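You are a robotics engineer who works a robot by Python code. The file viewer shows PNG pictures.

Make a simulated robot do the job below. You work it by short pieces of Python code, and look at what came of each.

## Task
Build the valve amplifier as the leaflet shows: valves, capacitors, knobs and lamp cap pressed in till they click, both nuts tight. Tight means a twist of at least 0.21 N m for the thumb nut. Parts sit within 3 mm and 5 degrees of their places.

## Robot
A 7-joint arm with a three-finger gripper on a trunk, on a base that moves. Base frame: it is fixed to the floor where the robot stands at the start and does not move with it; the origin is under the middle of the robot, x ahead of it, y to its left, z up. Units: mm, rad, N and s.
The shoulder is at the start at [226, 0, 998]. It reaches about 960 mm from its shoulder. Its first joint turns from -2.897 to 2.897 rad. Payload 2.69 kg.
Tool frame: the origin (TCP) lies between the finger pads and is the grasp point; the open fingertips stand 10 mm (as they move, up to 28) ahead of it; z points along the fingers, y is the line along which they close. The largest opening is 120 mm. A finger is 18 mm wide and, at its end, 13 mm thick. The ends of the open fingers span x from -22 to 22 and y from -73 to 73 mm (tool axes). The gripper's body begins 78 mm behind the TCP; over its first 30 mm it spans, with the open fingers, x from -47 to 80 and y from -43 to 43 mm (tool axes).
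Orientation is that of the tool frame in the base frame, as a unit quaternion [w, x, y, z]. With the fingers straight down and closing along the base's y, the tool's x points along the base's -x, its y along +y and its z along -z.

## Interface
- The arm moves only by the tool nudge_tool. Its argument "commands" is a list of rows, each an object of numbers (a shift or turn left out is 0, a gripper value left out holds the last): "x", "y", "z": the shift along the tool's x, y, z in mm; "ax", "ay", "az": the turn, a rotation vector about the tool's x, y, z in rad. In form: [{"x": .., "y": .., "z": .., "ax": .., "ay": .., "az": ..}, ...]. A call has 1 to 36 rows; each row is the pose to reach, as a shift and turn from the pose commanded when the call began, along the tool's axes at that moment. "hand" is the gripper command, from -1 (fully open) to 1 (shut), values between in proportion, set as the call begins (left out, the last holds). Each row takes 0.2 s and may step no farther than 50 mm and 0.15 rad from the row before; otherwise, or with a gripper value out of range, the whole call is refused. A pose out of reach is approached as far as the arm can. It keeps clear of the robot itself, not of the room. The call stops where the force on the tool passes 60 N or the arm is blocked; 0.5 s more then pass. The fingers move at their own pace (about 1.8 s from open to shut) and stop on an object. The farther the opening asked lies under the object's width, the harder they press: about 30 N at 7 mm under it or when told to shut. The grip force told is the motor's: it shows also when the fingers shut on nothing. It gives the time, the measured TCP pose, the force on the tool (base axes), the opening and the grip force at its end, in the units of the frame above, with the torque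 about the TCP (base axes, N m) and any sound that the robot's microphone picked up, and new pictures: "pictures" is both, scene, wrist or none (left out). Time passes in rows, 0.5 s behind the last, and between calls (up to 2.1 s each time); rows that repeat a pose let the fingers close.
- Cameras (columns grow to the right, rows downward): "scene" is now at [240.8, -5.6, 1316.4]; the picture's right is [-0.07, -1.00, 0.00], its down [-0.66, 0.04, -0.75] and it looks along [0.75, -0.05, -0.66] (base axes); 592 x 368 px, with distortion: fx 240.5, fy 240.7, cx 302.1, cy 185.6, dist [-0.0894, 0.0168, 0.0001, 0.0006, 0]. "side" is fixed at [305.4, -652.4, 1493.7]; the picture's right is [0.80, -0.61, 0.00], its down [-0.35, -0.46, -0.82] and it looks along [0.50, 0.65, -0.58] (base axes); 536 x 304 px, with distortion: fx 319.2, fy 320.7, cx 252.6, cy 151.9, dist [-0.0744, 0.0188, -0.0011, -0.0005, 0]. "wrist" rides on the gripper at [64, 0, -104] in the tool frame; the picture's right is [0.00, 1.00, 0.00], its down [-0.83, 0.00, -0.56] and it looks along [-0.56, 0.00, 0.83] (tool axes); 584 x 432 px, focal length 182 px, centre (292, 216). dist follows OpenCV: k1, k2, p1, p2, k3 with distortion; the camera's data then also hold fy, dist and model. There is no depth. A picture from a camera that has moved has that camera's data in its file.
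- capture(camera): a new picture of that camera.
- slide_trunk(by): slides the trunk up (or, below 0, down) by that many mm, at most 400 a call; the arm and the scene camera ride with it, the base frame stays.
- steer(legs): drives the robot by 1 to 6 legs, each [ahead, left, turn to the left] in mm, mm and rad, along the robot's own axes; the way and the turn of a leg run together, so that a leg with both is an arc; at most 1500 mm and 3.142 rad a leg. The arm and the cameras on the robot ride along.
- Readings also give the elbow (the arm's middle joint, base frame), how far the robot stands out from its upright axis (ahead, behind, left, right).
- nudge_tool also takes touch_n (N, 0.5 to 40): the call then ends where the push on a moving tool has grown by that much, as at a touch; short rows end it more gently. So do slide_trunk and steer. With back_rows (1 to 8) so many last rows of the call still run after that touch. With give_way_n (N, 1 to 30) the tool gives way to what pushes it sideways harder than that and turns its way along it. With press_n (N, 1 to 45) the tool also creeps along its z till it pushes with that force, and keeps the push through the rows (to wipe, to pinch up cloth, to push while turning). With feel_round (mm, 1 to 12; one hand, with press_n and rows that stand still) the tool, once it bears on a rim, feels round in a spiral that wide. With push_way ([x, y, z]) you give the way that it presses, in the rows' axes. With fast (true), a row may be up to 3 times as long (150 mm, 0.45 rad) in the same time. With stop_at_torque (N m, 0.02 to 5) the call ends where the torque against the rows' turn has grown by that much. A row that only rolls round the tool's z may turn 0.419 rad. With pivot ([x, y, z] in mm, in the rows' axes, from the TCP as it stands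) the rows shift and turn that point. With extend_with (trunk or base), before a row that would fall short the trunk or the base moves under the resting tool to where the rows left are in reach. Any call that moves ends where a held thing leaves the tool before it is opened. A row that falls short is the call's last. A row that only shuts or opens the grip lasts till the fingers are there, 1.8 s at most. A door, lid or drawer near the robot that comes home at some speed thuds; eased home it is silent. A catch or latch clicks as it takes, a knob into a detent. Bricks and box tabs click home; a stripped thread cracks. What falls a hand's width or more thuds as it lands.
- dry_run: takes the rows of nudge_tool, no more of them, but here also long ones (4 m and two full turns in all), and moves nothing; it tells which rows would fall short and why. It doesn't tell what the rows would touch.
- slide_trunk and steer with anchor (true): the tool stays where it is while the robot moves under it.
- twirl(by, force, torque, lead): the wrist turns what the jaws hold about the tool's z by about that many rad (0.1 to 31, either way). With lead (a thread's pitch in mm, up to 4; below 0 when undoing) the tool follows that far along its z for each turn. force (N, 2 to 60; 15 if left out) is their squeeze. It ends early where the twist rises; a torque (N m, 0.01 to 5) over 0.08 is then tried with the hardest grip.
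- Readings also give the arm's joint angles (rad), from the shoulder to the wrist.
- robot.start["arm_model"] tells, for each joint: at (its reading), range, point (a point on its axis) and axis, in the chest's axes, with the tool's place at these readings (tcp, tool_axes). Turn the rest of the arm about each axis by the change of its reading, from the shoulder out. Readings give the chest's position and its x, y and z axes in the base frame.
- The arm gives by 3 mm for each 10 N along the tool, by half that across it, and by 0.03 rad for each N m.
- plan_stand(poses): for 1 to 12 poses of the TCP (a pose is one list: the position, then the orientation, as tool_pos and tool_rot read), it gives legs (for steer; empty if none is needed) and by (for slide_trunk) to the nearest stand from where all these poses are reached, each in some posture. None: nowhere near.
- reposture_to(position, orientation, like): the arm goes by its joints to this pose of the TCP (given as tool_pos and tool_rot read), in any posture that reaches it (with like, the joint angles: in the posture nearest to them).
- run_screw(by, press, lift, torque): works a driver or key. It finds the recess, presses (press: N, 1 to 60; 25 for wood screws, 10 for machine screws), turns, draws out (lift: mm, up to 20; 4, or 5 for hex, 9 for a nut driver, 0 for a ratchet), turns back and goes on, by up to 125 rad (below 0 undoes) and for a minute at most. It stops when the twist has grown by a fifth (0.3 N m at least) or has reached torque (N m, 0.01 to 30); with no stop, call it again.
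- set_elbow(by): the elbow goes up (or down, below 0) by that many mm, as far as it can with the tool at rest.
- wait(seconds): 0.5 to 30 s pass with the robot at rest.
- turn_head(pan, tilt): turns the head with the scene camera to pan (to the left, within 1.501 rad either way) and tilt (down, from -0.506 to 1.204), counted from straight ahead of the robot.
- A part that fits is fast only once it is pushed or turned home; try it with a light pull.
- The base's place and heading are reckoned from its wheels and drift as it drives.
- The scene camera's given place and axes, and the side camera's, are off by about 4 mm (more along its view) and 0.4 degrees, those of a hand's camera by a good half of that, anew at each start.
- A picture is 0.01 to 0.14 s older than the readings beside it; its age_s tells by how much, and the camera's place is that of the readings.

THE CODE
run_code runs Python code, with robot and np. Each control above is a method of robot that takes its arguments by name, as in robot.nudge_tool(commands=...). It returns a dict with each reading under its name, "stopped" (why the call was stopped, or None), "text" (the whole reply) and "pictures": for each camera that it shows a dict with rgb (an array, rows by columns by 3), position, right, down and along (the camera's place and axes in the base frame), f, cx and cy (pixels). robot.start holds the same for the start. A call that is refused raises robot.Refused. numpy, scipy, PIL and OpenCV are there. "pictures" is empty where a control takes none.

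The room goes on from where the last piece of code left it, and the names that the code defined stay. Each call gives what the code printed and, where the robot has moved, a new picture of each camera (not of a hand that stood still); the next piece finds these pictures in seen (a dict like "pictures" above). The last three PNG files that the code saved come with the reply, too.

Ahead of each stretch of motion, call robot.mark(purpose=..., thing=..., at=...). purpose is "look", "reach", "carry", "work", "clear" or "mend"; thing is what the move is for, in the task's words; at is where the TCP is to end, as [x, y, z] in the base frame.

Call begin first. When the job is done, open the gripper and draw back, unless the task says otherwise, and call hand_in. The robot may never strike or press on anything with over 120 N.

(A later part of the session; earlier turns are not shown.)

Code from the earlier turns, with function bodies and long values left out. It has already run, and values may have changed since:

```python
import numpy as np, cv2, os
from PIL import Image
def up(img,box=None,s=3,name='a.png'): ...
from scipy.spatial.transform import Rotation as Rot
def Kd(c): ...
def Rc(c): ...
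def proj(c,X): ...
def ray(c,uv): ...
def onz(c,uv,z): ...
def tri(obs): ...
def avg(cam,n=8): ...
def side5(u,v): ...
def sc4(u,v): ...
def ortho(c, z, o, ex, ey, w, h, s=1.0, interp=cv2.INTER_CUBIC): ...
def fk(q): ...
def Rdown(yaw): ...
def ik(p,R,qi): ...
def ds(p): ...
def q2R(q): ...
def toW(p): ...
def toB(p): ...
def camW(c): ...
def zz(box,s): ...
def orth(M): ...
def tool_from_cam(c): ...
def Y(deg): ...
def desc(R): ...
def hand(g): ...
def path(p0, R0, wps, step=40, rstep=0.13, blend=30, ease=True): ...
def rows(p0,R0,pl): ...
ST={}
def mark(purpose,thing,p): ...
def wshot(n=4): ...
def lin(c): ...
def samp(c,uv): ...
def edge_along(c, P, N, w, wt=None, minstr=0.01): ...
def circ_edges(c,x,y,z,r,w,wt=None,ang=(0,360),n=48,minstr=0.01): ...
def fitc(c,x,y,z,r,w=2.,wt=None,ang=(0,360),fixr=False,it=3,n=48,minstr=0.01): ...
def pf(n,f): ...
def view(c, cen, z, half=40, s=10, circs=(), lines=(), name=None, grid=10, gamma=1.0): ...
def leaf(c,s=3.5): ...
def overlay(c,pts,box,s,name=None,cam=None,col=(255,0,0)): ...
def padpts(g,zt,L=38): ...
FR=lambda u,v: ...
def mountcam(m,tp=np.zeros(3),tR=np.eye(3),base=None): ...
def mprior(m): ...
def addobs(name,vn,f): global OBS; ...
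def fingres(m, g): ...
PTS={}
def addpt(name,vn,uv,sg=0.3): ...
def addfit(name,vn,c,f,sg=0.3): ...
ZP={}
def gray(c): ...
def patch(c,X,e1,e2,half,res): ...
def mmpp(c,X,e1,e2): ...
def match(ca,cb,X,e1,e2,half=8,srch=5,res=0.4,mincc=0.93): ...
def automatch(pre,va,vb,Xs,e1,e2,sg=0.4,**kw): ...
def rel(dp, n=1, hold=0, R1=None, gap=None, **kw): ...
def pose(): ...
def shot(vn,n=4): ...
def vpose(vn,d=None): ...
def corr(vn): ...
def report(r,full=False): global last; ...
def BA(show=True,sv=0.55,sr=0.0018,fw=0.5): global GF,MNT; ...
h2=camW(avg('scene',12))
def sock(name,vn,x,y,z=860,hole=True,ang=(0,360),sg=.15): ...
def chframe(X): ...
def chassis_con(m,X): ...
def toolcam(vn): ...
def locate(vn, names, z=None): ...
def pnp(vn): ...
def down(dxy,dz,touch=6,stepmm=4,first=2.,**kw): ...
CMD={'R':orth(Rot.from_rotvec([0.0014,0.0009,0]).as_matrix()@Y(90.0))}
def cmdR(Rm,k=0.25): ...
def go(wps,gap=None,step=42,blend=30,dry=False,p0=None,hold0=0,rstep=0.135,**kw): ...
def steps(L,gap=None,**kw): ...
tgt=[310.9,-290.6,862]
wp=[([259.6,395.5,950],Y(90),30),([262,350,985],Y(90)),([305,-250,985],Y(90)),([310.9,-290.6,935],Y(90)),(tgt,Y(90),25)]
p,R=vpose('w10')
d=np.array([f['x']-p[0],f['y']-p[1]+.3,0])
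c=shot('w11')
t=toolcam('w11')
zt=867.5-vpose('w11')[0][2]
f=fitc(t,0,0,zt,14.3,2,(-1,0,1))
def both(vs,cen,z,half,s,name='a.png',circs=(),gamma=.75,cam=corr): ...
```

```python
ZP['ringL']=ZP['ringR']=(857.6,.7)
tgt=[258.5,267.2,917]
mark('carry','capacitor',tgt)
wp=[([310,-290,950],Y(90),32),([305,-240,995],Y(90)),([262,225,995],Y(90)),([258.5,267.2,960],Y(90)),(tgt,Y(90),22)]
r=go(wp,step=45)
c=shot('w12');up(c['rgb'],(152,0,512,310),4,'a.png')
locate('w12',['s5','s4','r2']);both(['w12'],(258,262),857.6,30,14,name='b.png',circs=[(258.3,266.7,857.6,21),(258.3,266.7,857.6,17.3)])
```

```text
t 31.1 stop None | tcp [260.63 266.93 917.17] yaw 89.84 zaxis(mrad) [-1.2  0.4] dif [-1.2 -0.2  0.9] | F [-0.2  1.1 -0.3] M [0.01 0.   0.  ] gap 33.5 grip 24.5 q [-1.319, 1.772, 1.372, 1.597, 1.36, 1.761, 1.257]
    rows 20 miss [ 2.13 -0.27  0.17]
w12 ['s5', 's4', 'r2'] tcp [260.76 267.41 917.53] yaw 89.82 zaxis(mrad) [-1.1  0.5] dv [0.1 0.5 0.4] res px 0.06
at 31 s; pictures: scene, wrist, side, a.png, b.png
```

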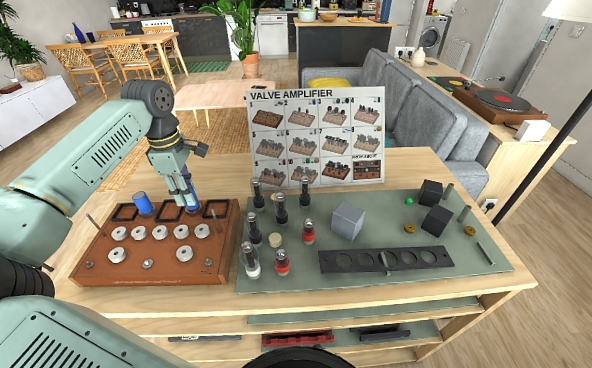

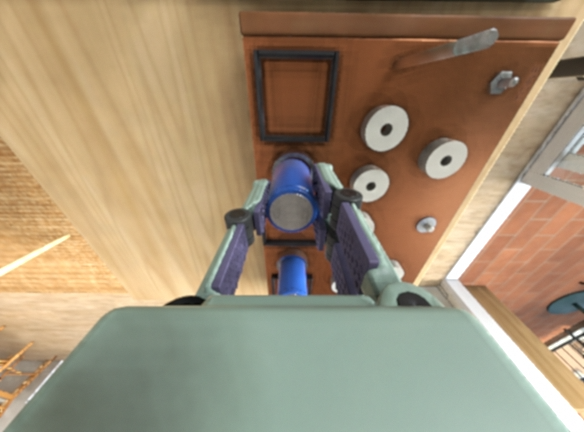

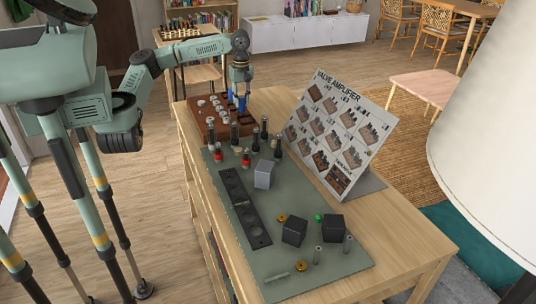

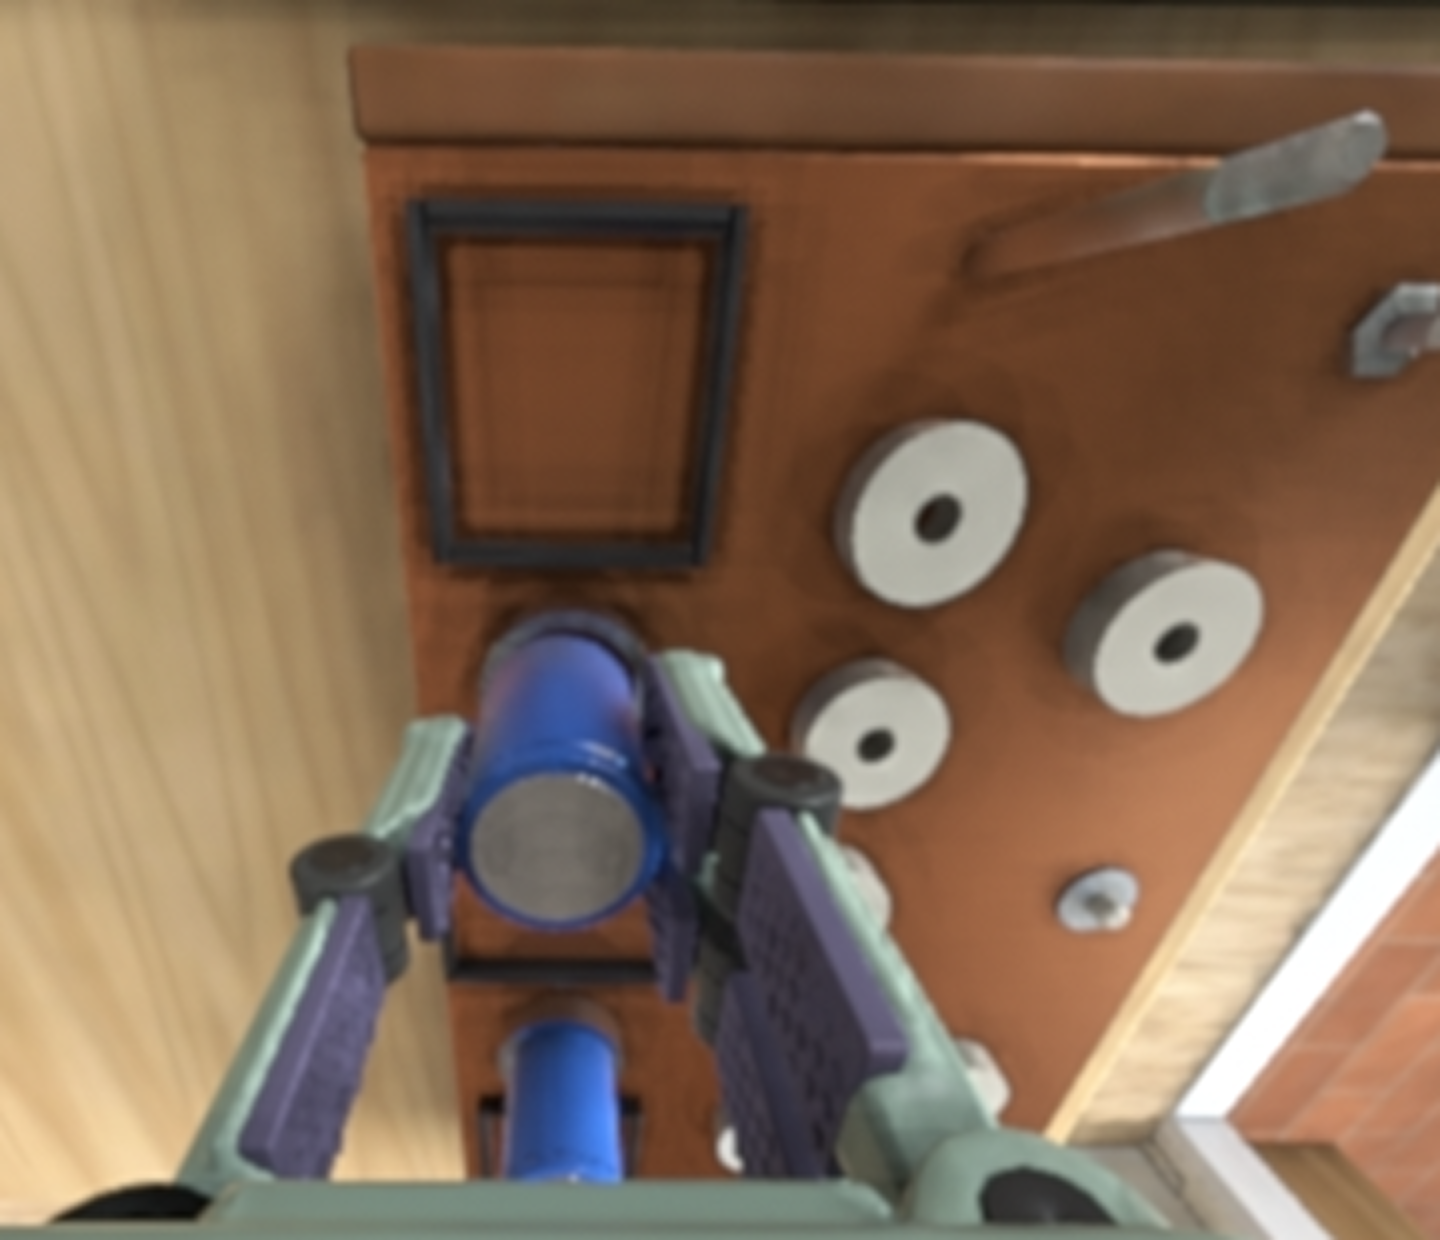

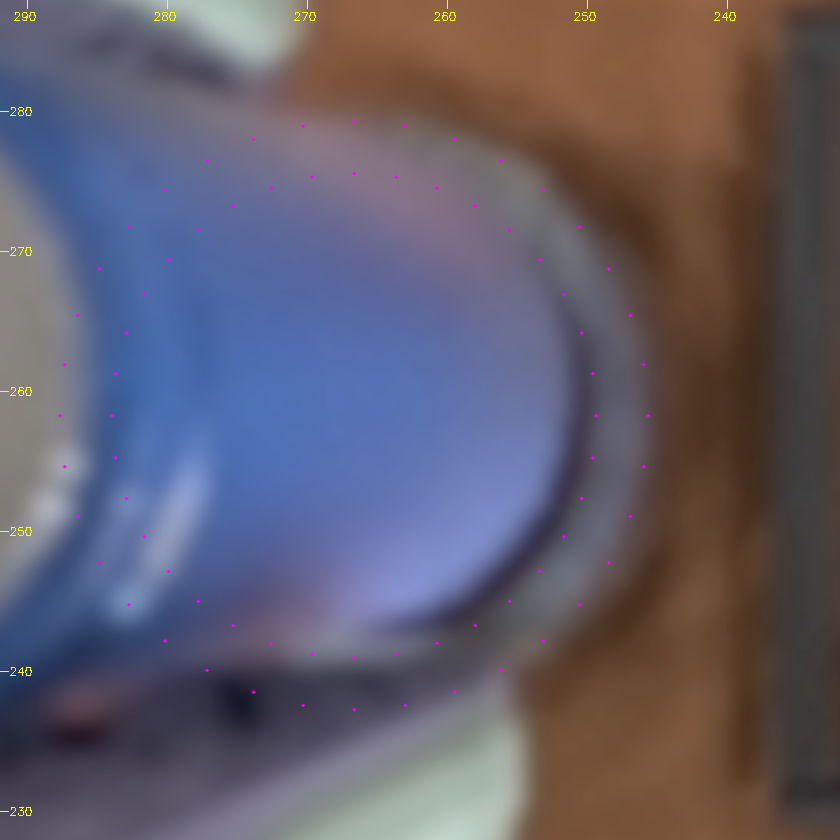

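```python
mark('work','capacitor',[258.4,267.3,900.5])
dx,dy=-2.3,0
r=steps([(dx,dy,-1.5),(dx,dy,-3.5)]+[(dx,dy,-z) for z in(6,9,12,15,18,21,23)],touch_n=8)
c=shot('w13');locate('w13',['s5','s4','r2']);both(['w13'],(258,262),857.6,30,14,name='b.png',circs=[(258.3,266.7,857.6,21),(258.3,266.7,857.6,17.3)])
```

```text
t 33.5 stop stopped in row 9: the force on the tool changed by as much as was asked; the commanded pose now lies on the row's line, as far along as the tool got | tcp [258.01 267.04 901.54] yaw 89.88 zaxis(mrad) [-0.3  1.5] dif [-0.8  1.   1.1] | F [0.1 0.  0.4] M [-0.02 -0.05  0.02] gap 33.5 grip 24.6 q [-1.332, 1.751, 1.391, 1.623, 1.379, 1.738, 1.25]
    heard: snap
    stopped in row 9: the force on the tool changed by as much as was asked; the commanded pose now lies on the row's line, as far along as the tool got
    moved [ -2.62   0.11 -15.63]
w13 ['s5', 's4', 'r2'] tcp [258.53 267.7  901.47] yaw 89.81 zaxis(mrad) [0.4 1.4] dv [ 0.5  0.7 -0.1] res px 0.08
at 34 s; pictures: scene, wrist, side, b.png
```

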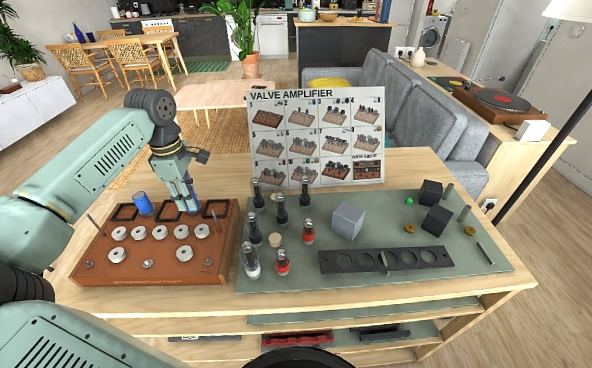

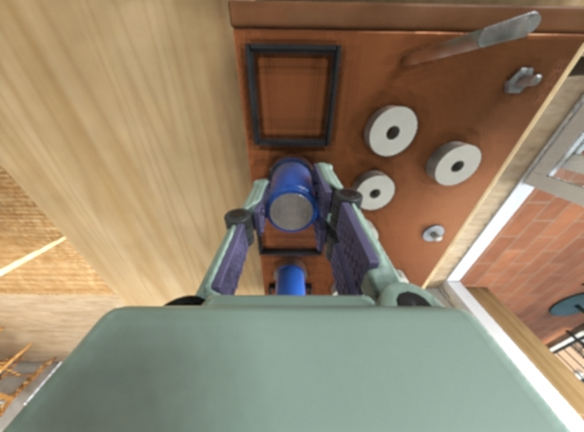

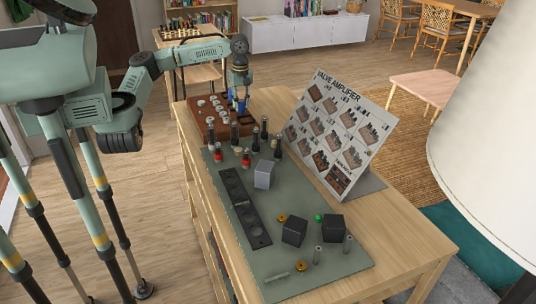

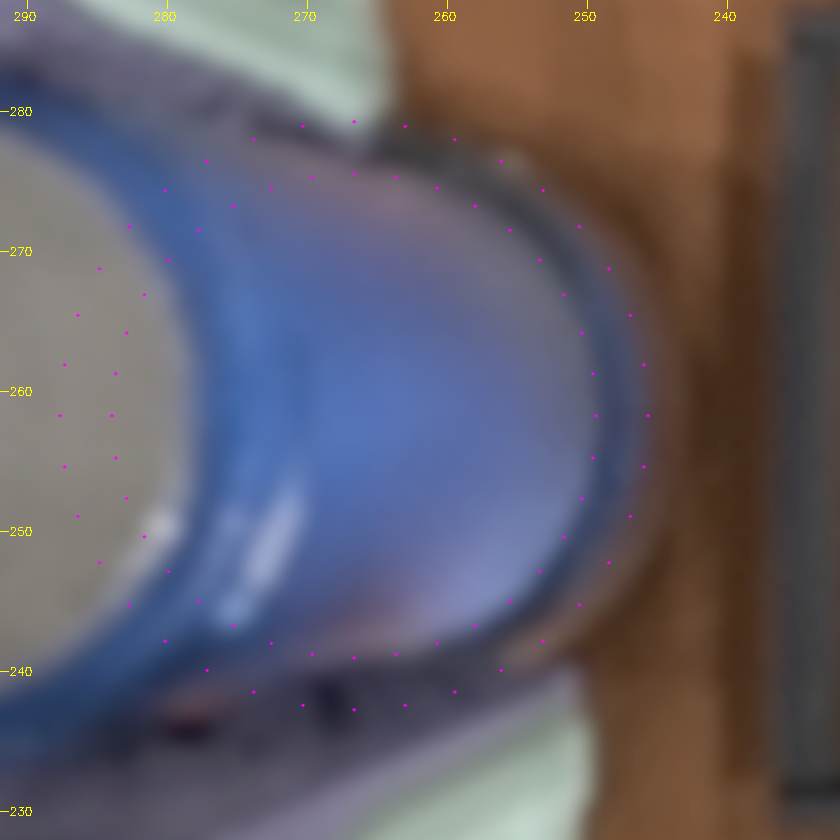

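```python
mark('work','capacitor',[258.4,267.5,902])
r=steps([(0,0,-2.5),(0,0,-2.5),(0,0,0),(0,0,1.8),(0,0,1.8),(0,0,1.8)])
c=shot('w14');locate('w14',['s5','s4','r2']);t=toolcam('w14');pf('in hand',fitc(t,0,0,5.5,14.3,2,(-1,0,1)))
Image.fromarray(np.hstack([view(corr(v),cen,853,45,8,gamma=.6) for v,cen in(('w13',(258,206)),('w7',(259,330)))])).save('a.png')
Image.fromarray(np.hstack([view(corr(v),(200,-135),872,70,5,gamma=.8,grid=20) for v in('w1','w3')])).save('b.png')
Image.fromarray(np.hstack([view(corr(v),(240,-385),858,(70,100),5,gamma=.5,grid=20) for v in('w1','w10')])).save('c.png')
```

```text
t 34.8 stop None | tcp [257.98 267.07 901.55] yaw 89.87 zaxis(mrad) [-0.2 -0.6] dif [-0.8  1.   1.1] | F [-0.1 -3.1 -4.2] M [-0.05 -0.02  0.02] gap 33.5 grip 24.5 q [-1.332, 1.751, 1.391, 1.623, 1.377, 1.738, 1.251]
    mean force: [-1.04, -2.73, -3.62]
    moved [-0.04  0.03  0.01]
w14 ['s5', 's4', 'r2'] tcp [258.54 267.8  901.48] yaw 89.80 zaxis(mrad) [ 0.3 -0.5] dv [ 0.6  0.7 -0.1] res px 0.06
in hand (-0.03 -0.54 5.5) r 14.08 n 48 rms 0.12
at 35 s; pictures: scene, wrist, side, a.png, b.png, c.png
```

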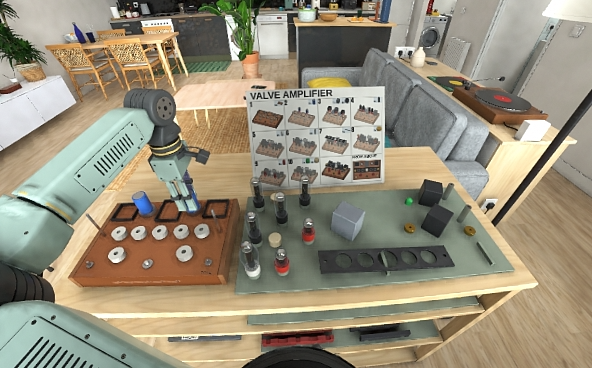

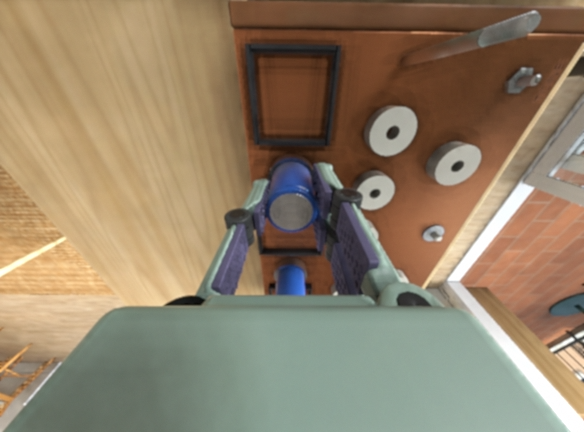

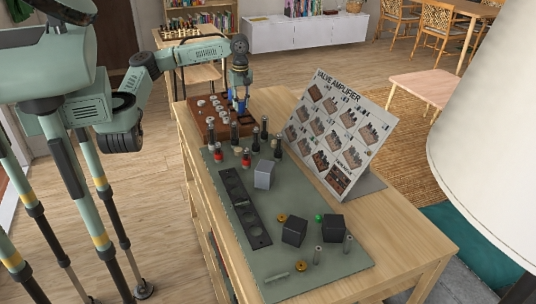

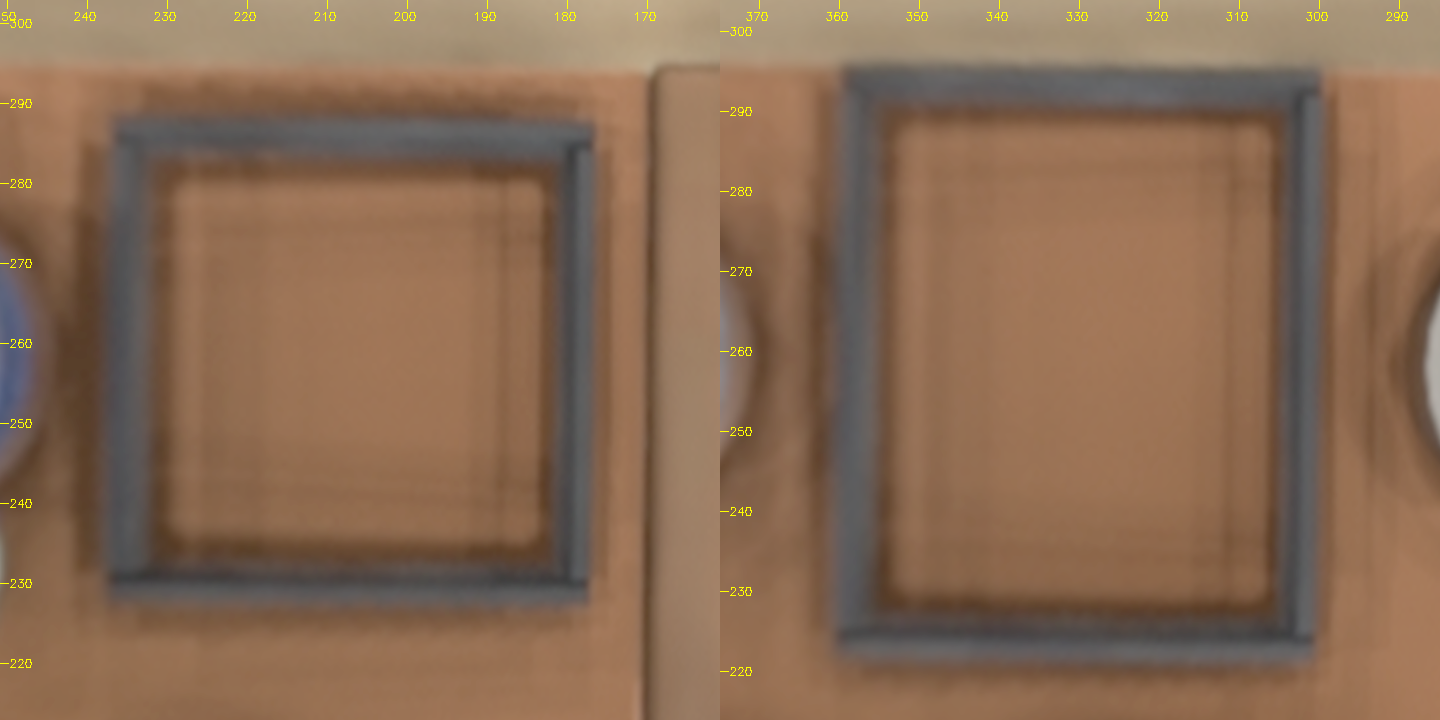

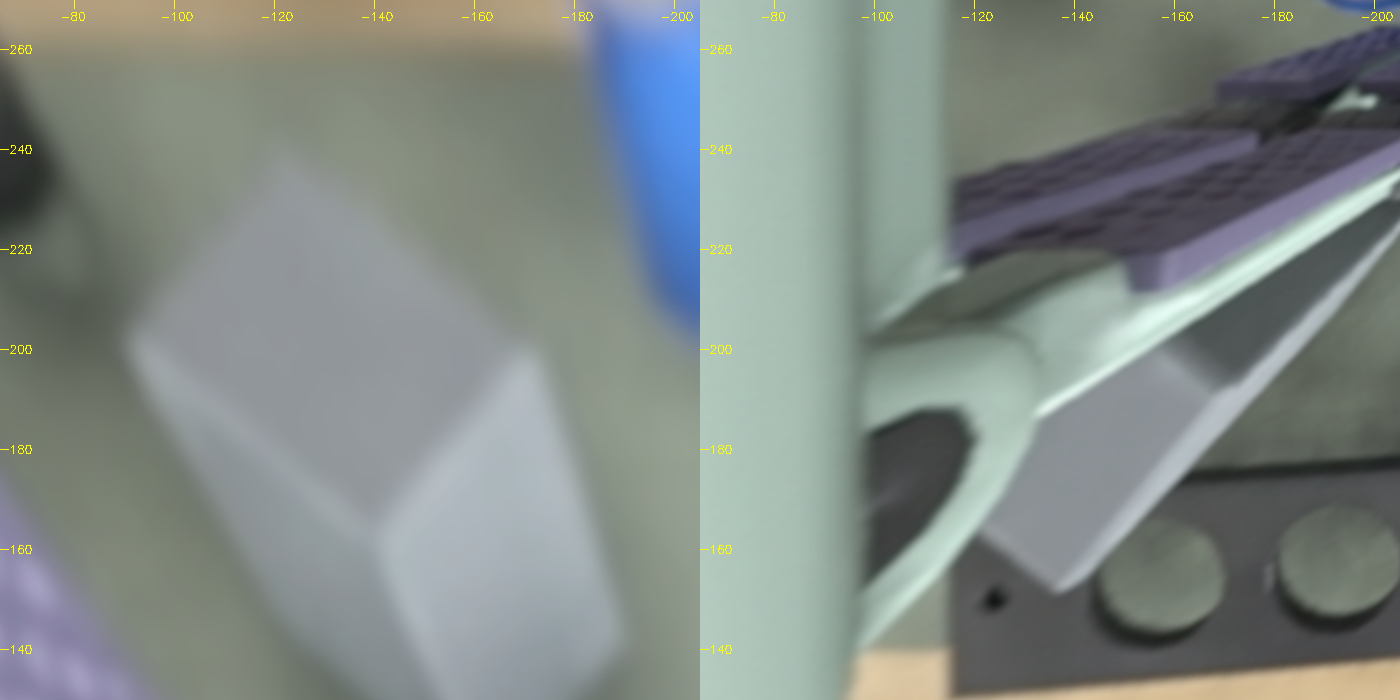

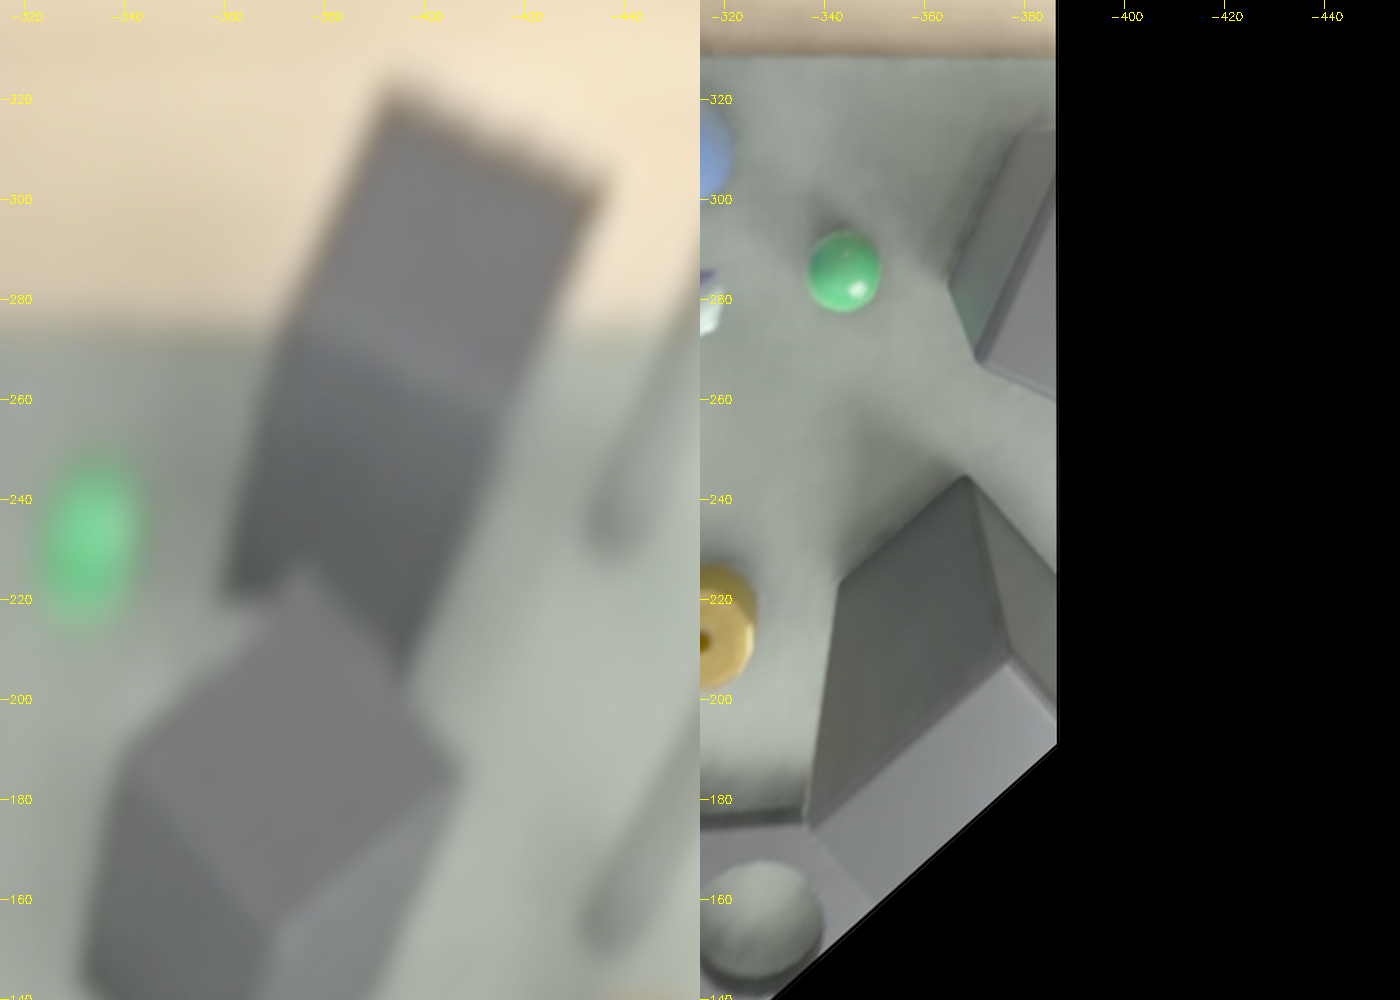

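```python
def boxpts(cx,cy,ang,a,b,z0,z1,n=14):
    u=np.array([np.cos(np.radians(ang)),np.sin(np.radians(ang))]);v=np.array([-u[1],u[0]])
    Cn=[np.array([cx,cy])+i*a/2*u+j*b/2*v for i,j in((1,1),(1,-1),(-1,-1),(-1,1))];P=[]
    for k in range(4):
        P+=list(np.linspace([*Cn[k],z1],[*Cn[(k+1)%4],z1],n))+list(np.linspace([*Cn[k],z0],[*Cn[(k+1)%4],z0],n//2))+list(np.linspace([*Cn[k],z0],[*Cn[k],z1],n//2))
    return np.array(P)
BX={'grey':(196,-133.2,51.2,64,50,807.5,877),'B1':(282.8,-402.8,-23.9,50,50,807.5,863.5),'B2':(178.2,-372.7,-50.1,50,50,807.5,863.5)}
pts=np.vstack([boxpts(*b) for b in BX.values()])
def gam(c,g=.6):
    c=dict(c);c['rgb']=(255*(c['rgb']/255.)**g).astype(np.uint8);return c
overlay(gam(corr('w1')),pts,(225,205,385,290),9,'a.png')
overlay(gam(corr('w10')),pts,(260,0,584,160),4.5,'b.png')
overlay(gam(corr('w3')),pts,(330,170,480,310),7,'c.png')
# head camera: refine its pose on points known from the hand camera
E=zz((228,170),9)
h2['cx']=302.1;h2['cy']=185.6
cor=boxpts(*BX['grey'])
print([ (n,onz(h2,E(*uv),877)) for n,uv in(('F',(1146,482)),('R',(1238,373)),('B',(1036,274)),('L',(947,382)))])
```

```text
[('F', array([ 165.03, -141.45,  877.  ])), ('R', array([ 201.38, -175.76,  877.  ])), ('B', array([ 243.51, -127.19,  877.  ])), ('L', array([203.73, -94.81, 877.  ]))]
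at 35 s; pictures: a.png, b.png, c.png
```

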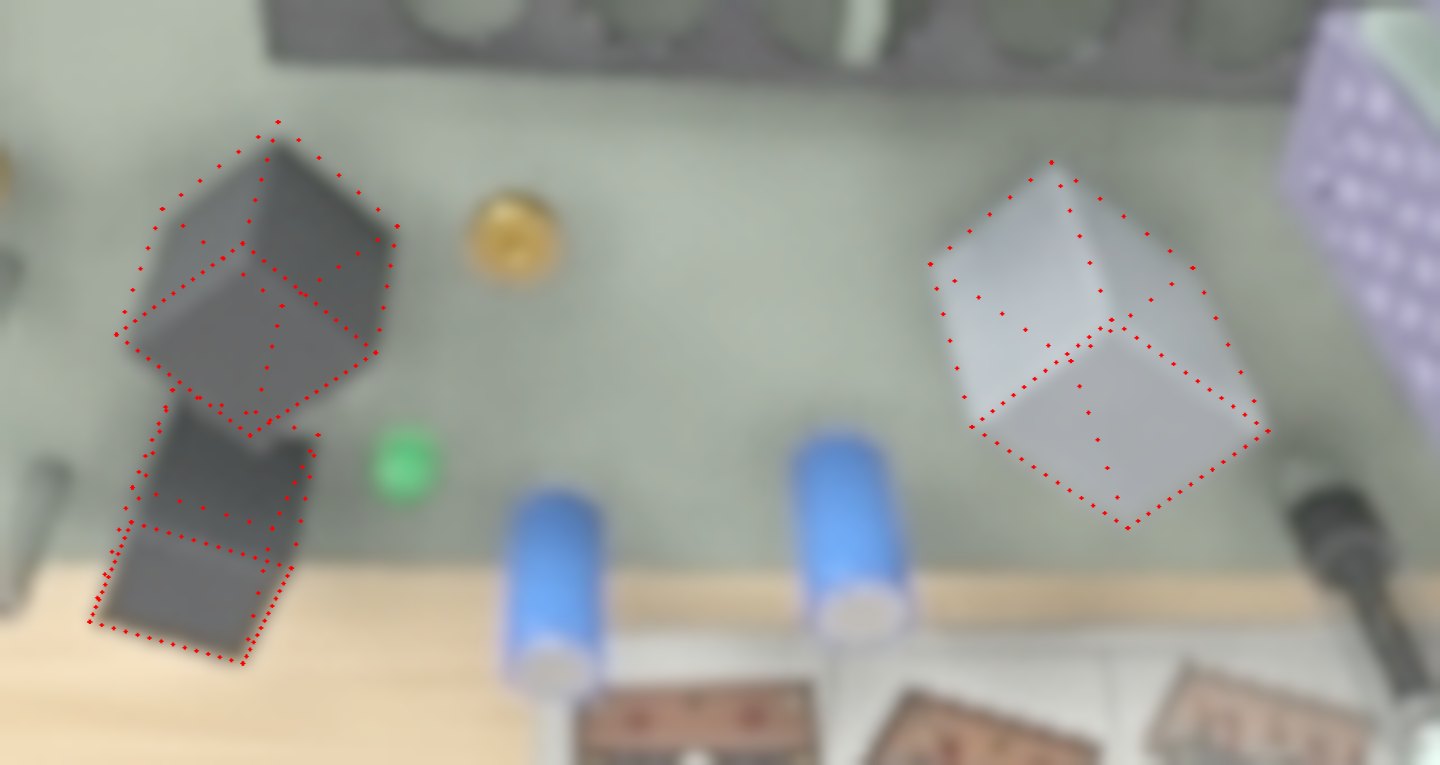

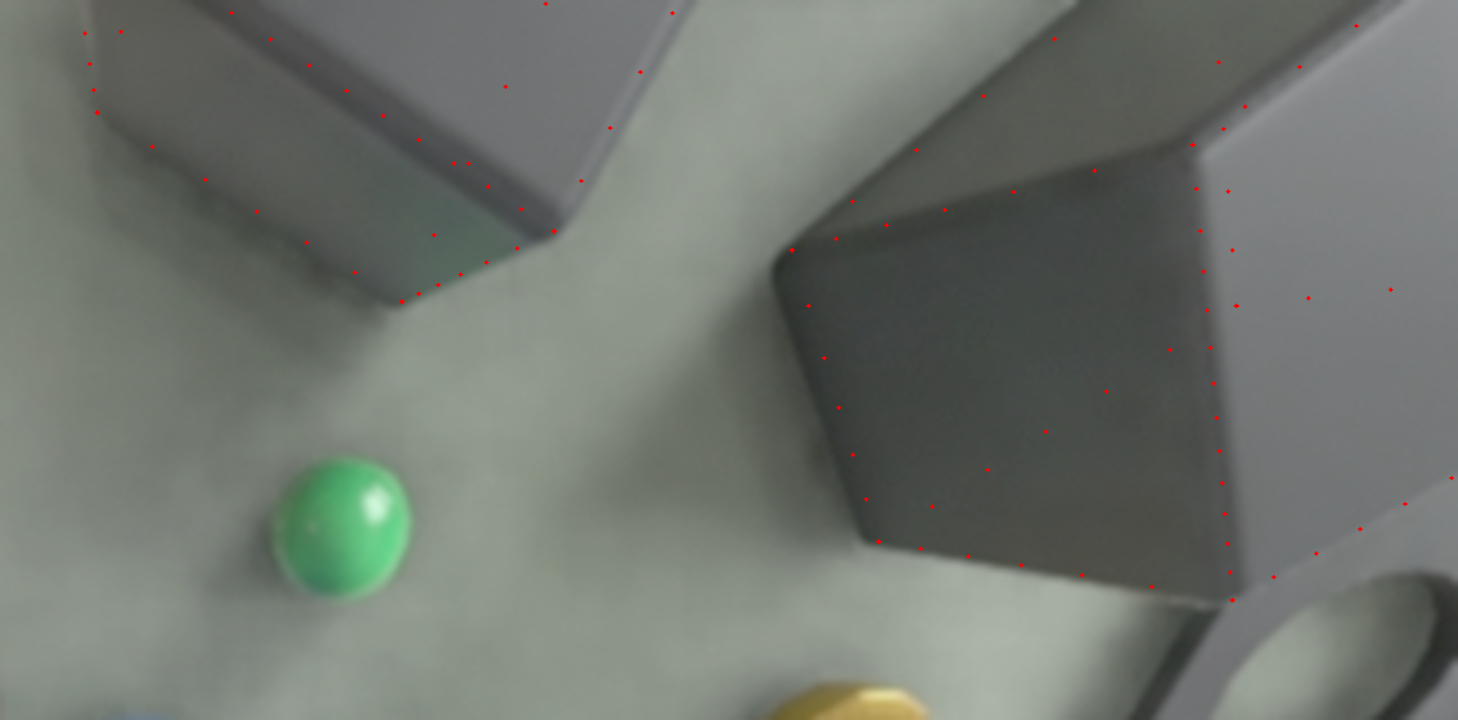

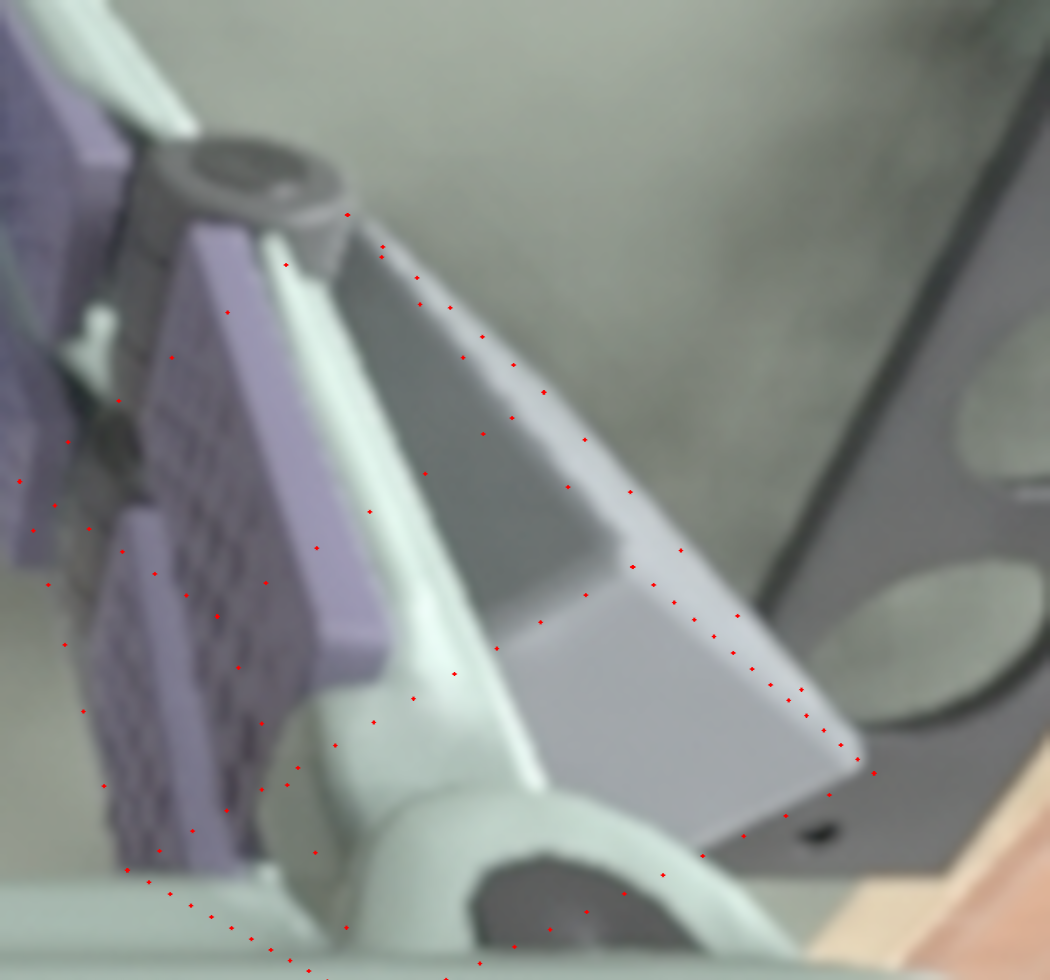

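```python
tgt=[196.3,-133.8,869]
wp=[([258.5,267.5,950],Y(90),30),([255,230,990],Y(93)),([200,-100,985],Y(138)),([196.3,-133.8,945],Y(141.2)),(tgt,Y(141.2),25)]
go(wp,dry=True,hold0=2)
mark('reach','grey transformer',tgt)
r=go(wp,gap=88,hold0=2,step=45)
c=shot('w15');overlay(c,boxpts(*BX['grey']),(192,110,392,280),7,'a.png');
```

```text
19 every row is in reach
t 40.0 stop None | tcp [ 196.04 -133.07  868.57] yaw 140.94 zaxis(mrad) [-3.2 -1. ] dif [ 1.  -0.9 -0.9] | F [-0.   0.5  0.7] M [0.04 0.   0.01] gap 87.5 grip 0.2 q [-0.703, 1.845, 1.456, 2.028, 1.272, 1.552, -0.654]
    rows 18 miss [-0.26  0.73 -0.43]
at 40 s; pictures: scene, wrist, side, a.png
```

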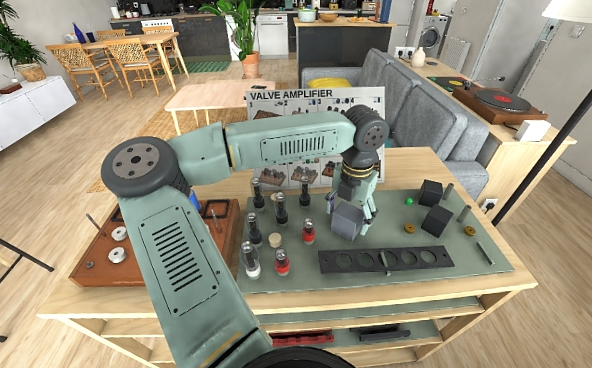

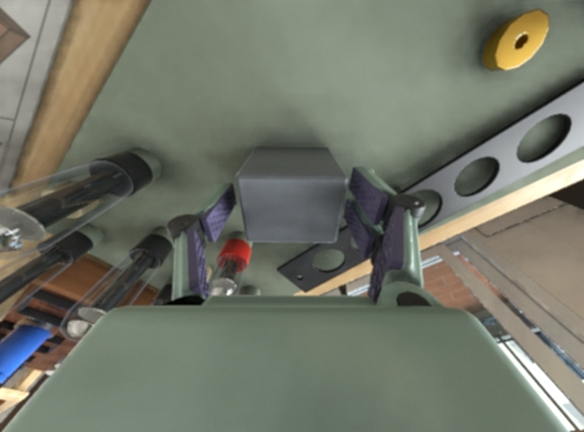

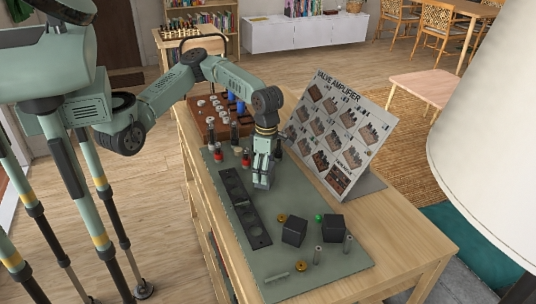

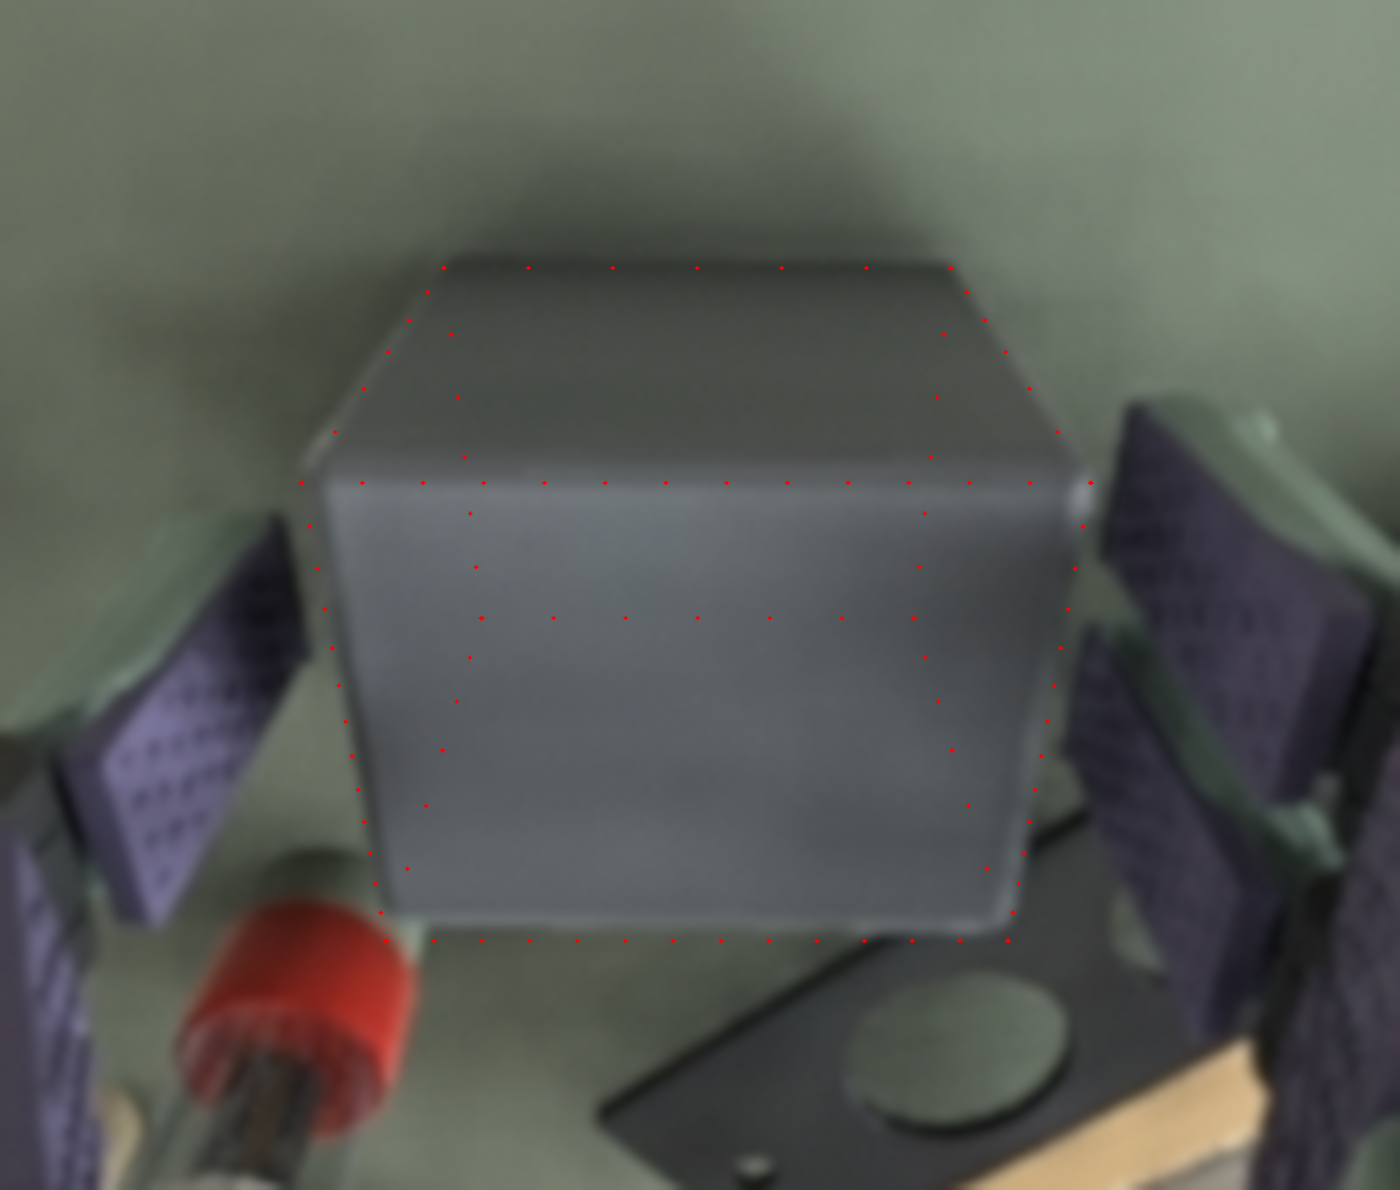

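```python
mark('reach','grey transformer',[196.5,-133.7,868.6])
r=steps([(0.4,-.6,0)]*4,gap=53)
c=shot('w16');t=toolcam('w16');z0=807.5-vpose('w16')[0][2];print(z0)
Image.fromarray(np.hstack([view(t,(0,-5),z0,45,8,gamma=.6),view(t,(0,-5),z0+69,45,8,gamma=.6)])).save('a.png')
```

```text
t 41.6 stop None | tcp [ 197.03 -133.52  868.91] yaw 141.39 zaxis(mrad) [-4.7 -1.1] dif [-0.9  0.4  0.8] | F [-0.3 -2.1  0.3] M [-0.07  0.01 -0.04] gap 66.5 grip 29.7 q [-0.703, 1.845, 1.456, 2.025, 1.271, 1.55, -0.66]
    mean force: [-1.49, -1.8, 0.65]
    moved [ 0.99 -0.45  0.33]
-61.40598839290806
at 42 s; pictures: scene, wrist, side, a.png
```

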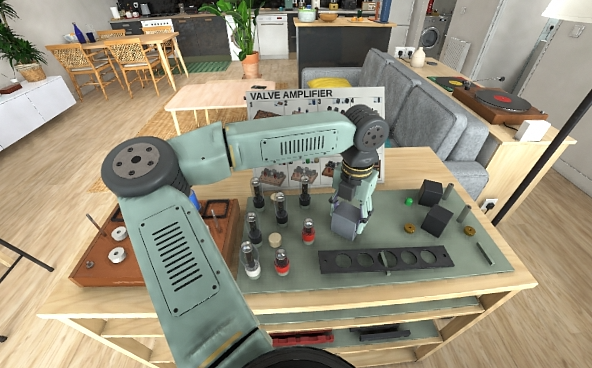

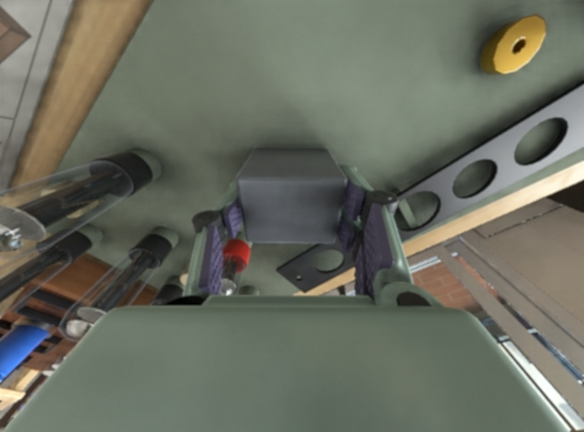

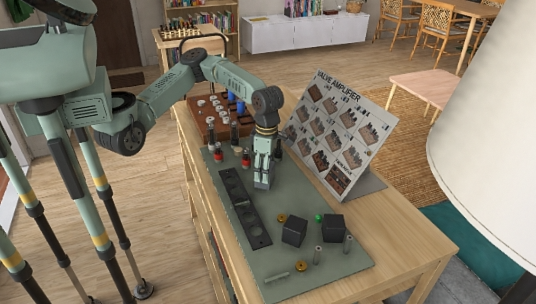

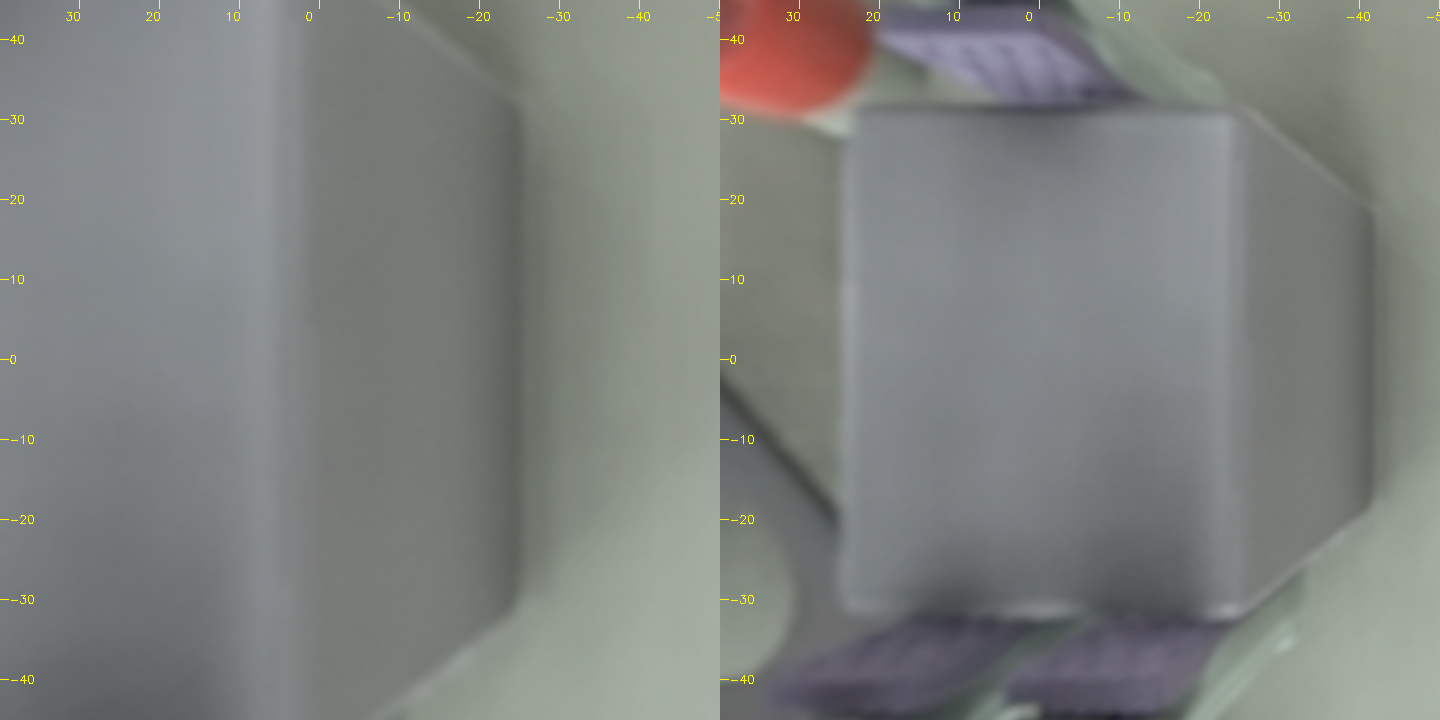

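```python
tgt=[258.9,330.7,920]
mark('carry','grey transformer',tgt)
wp=[([197,-133.5,965],Y(141.2),32),([203,-95,1012],Y(135)),([255,290,1012],Y(92)),([258.9,330.7,975],Y(90.1)),(tgt,Y(90.1),20)]
r=go(wp,step=42)
c=shot('w17');up(c['rgb'],(152,0,512,310),4,'a.png')
locate('w17',['s4','s3','r2','r1']);both(['w17','w7'],(259,315),853.5,45,8,name='b.png',gamma=.6)
view(toolcam('w17'),(0,-5),-61.4,45,8,gamma=.6,name='c.png');
```

```text
t 46.1 stop None | tcp [258.21 330.2  920.61] yaw 90.20 zaxis(mrad) [-0.1  4.7] dif [-1.8  0.3  0.4] | F [ -0.3  -0.1 -11.5] M [-0.06  0.01  0.01] gap 66.5 grip 29.9 q [-1.354, 1.796, 1.414, 1.464, 1.363, 1.747, 1.422]
    rows 20 miss [-0.69 -0.5   0.61]
w17 ['s4', 'r2', 's3', 'r1'] tcp [258.58 330.35 920.59] yaw 90.14 zaxis(mrad) [0.4 2.6] dv [ 0.4  0.1 -0. ] res px 0.19
at 46 s; pictures: scene, wrist, side, a.png, b.png, c.png
```

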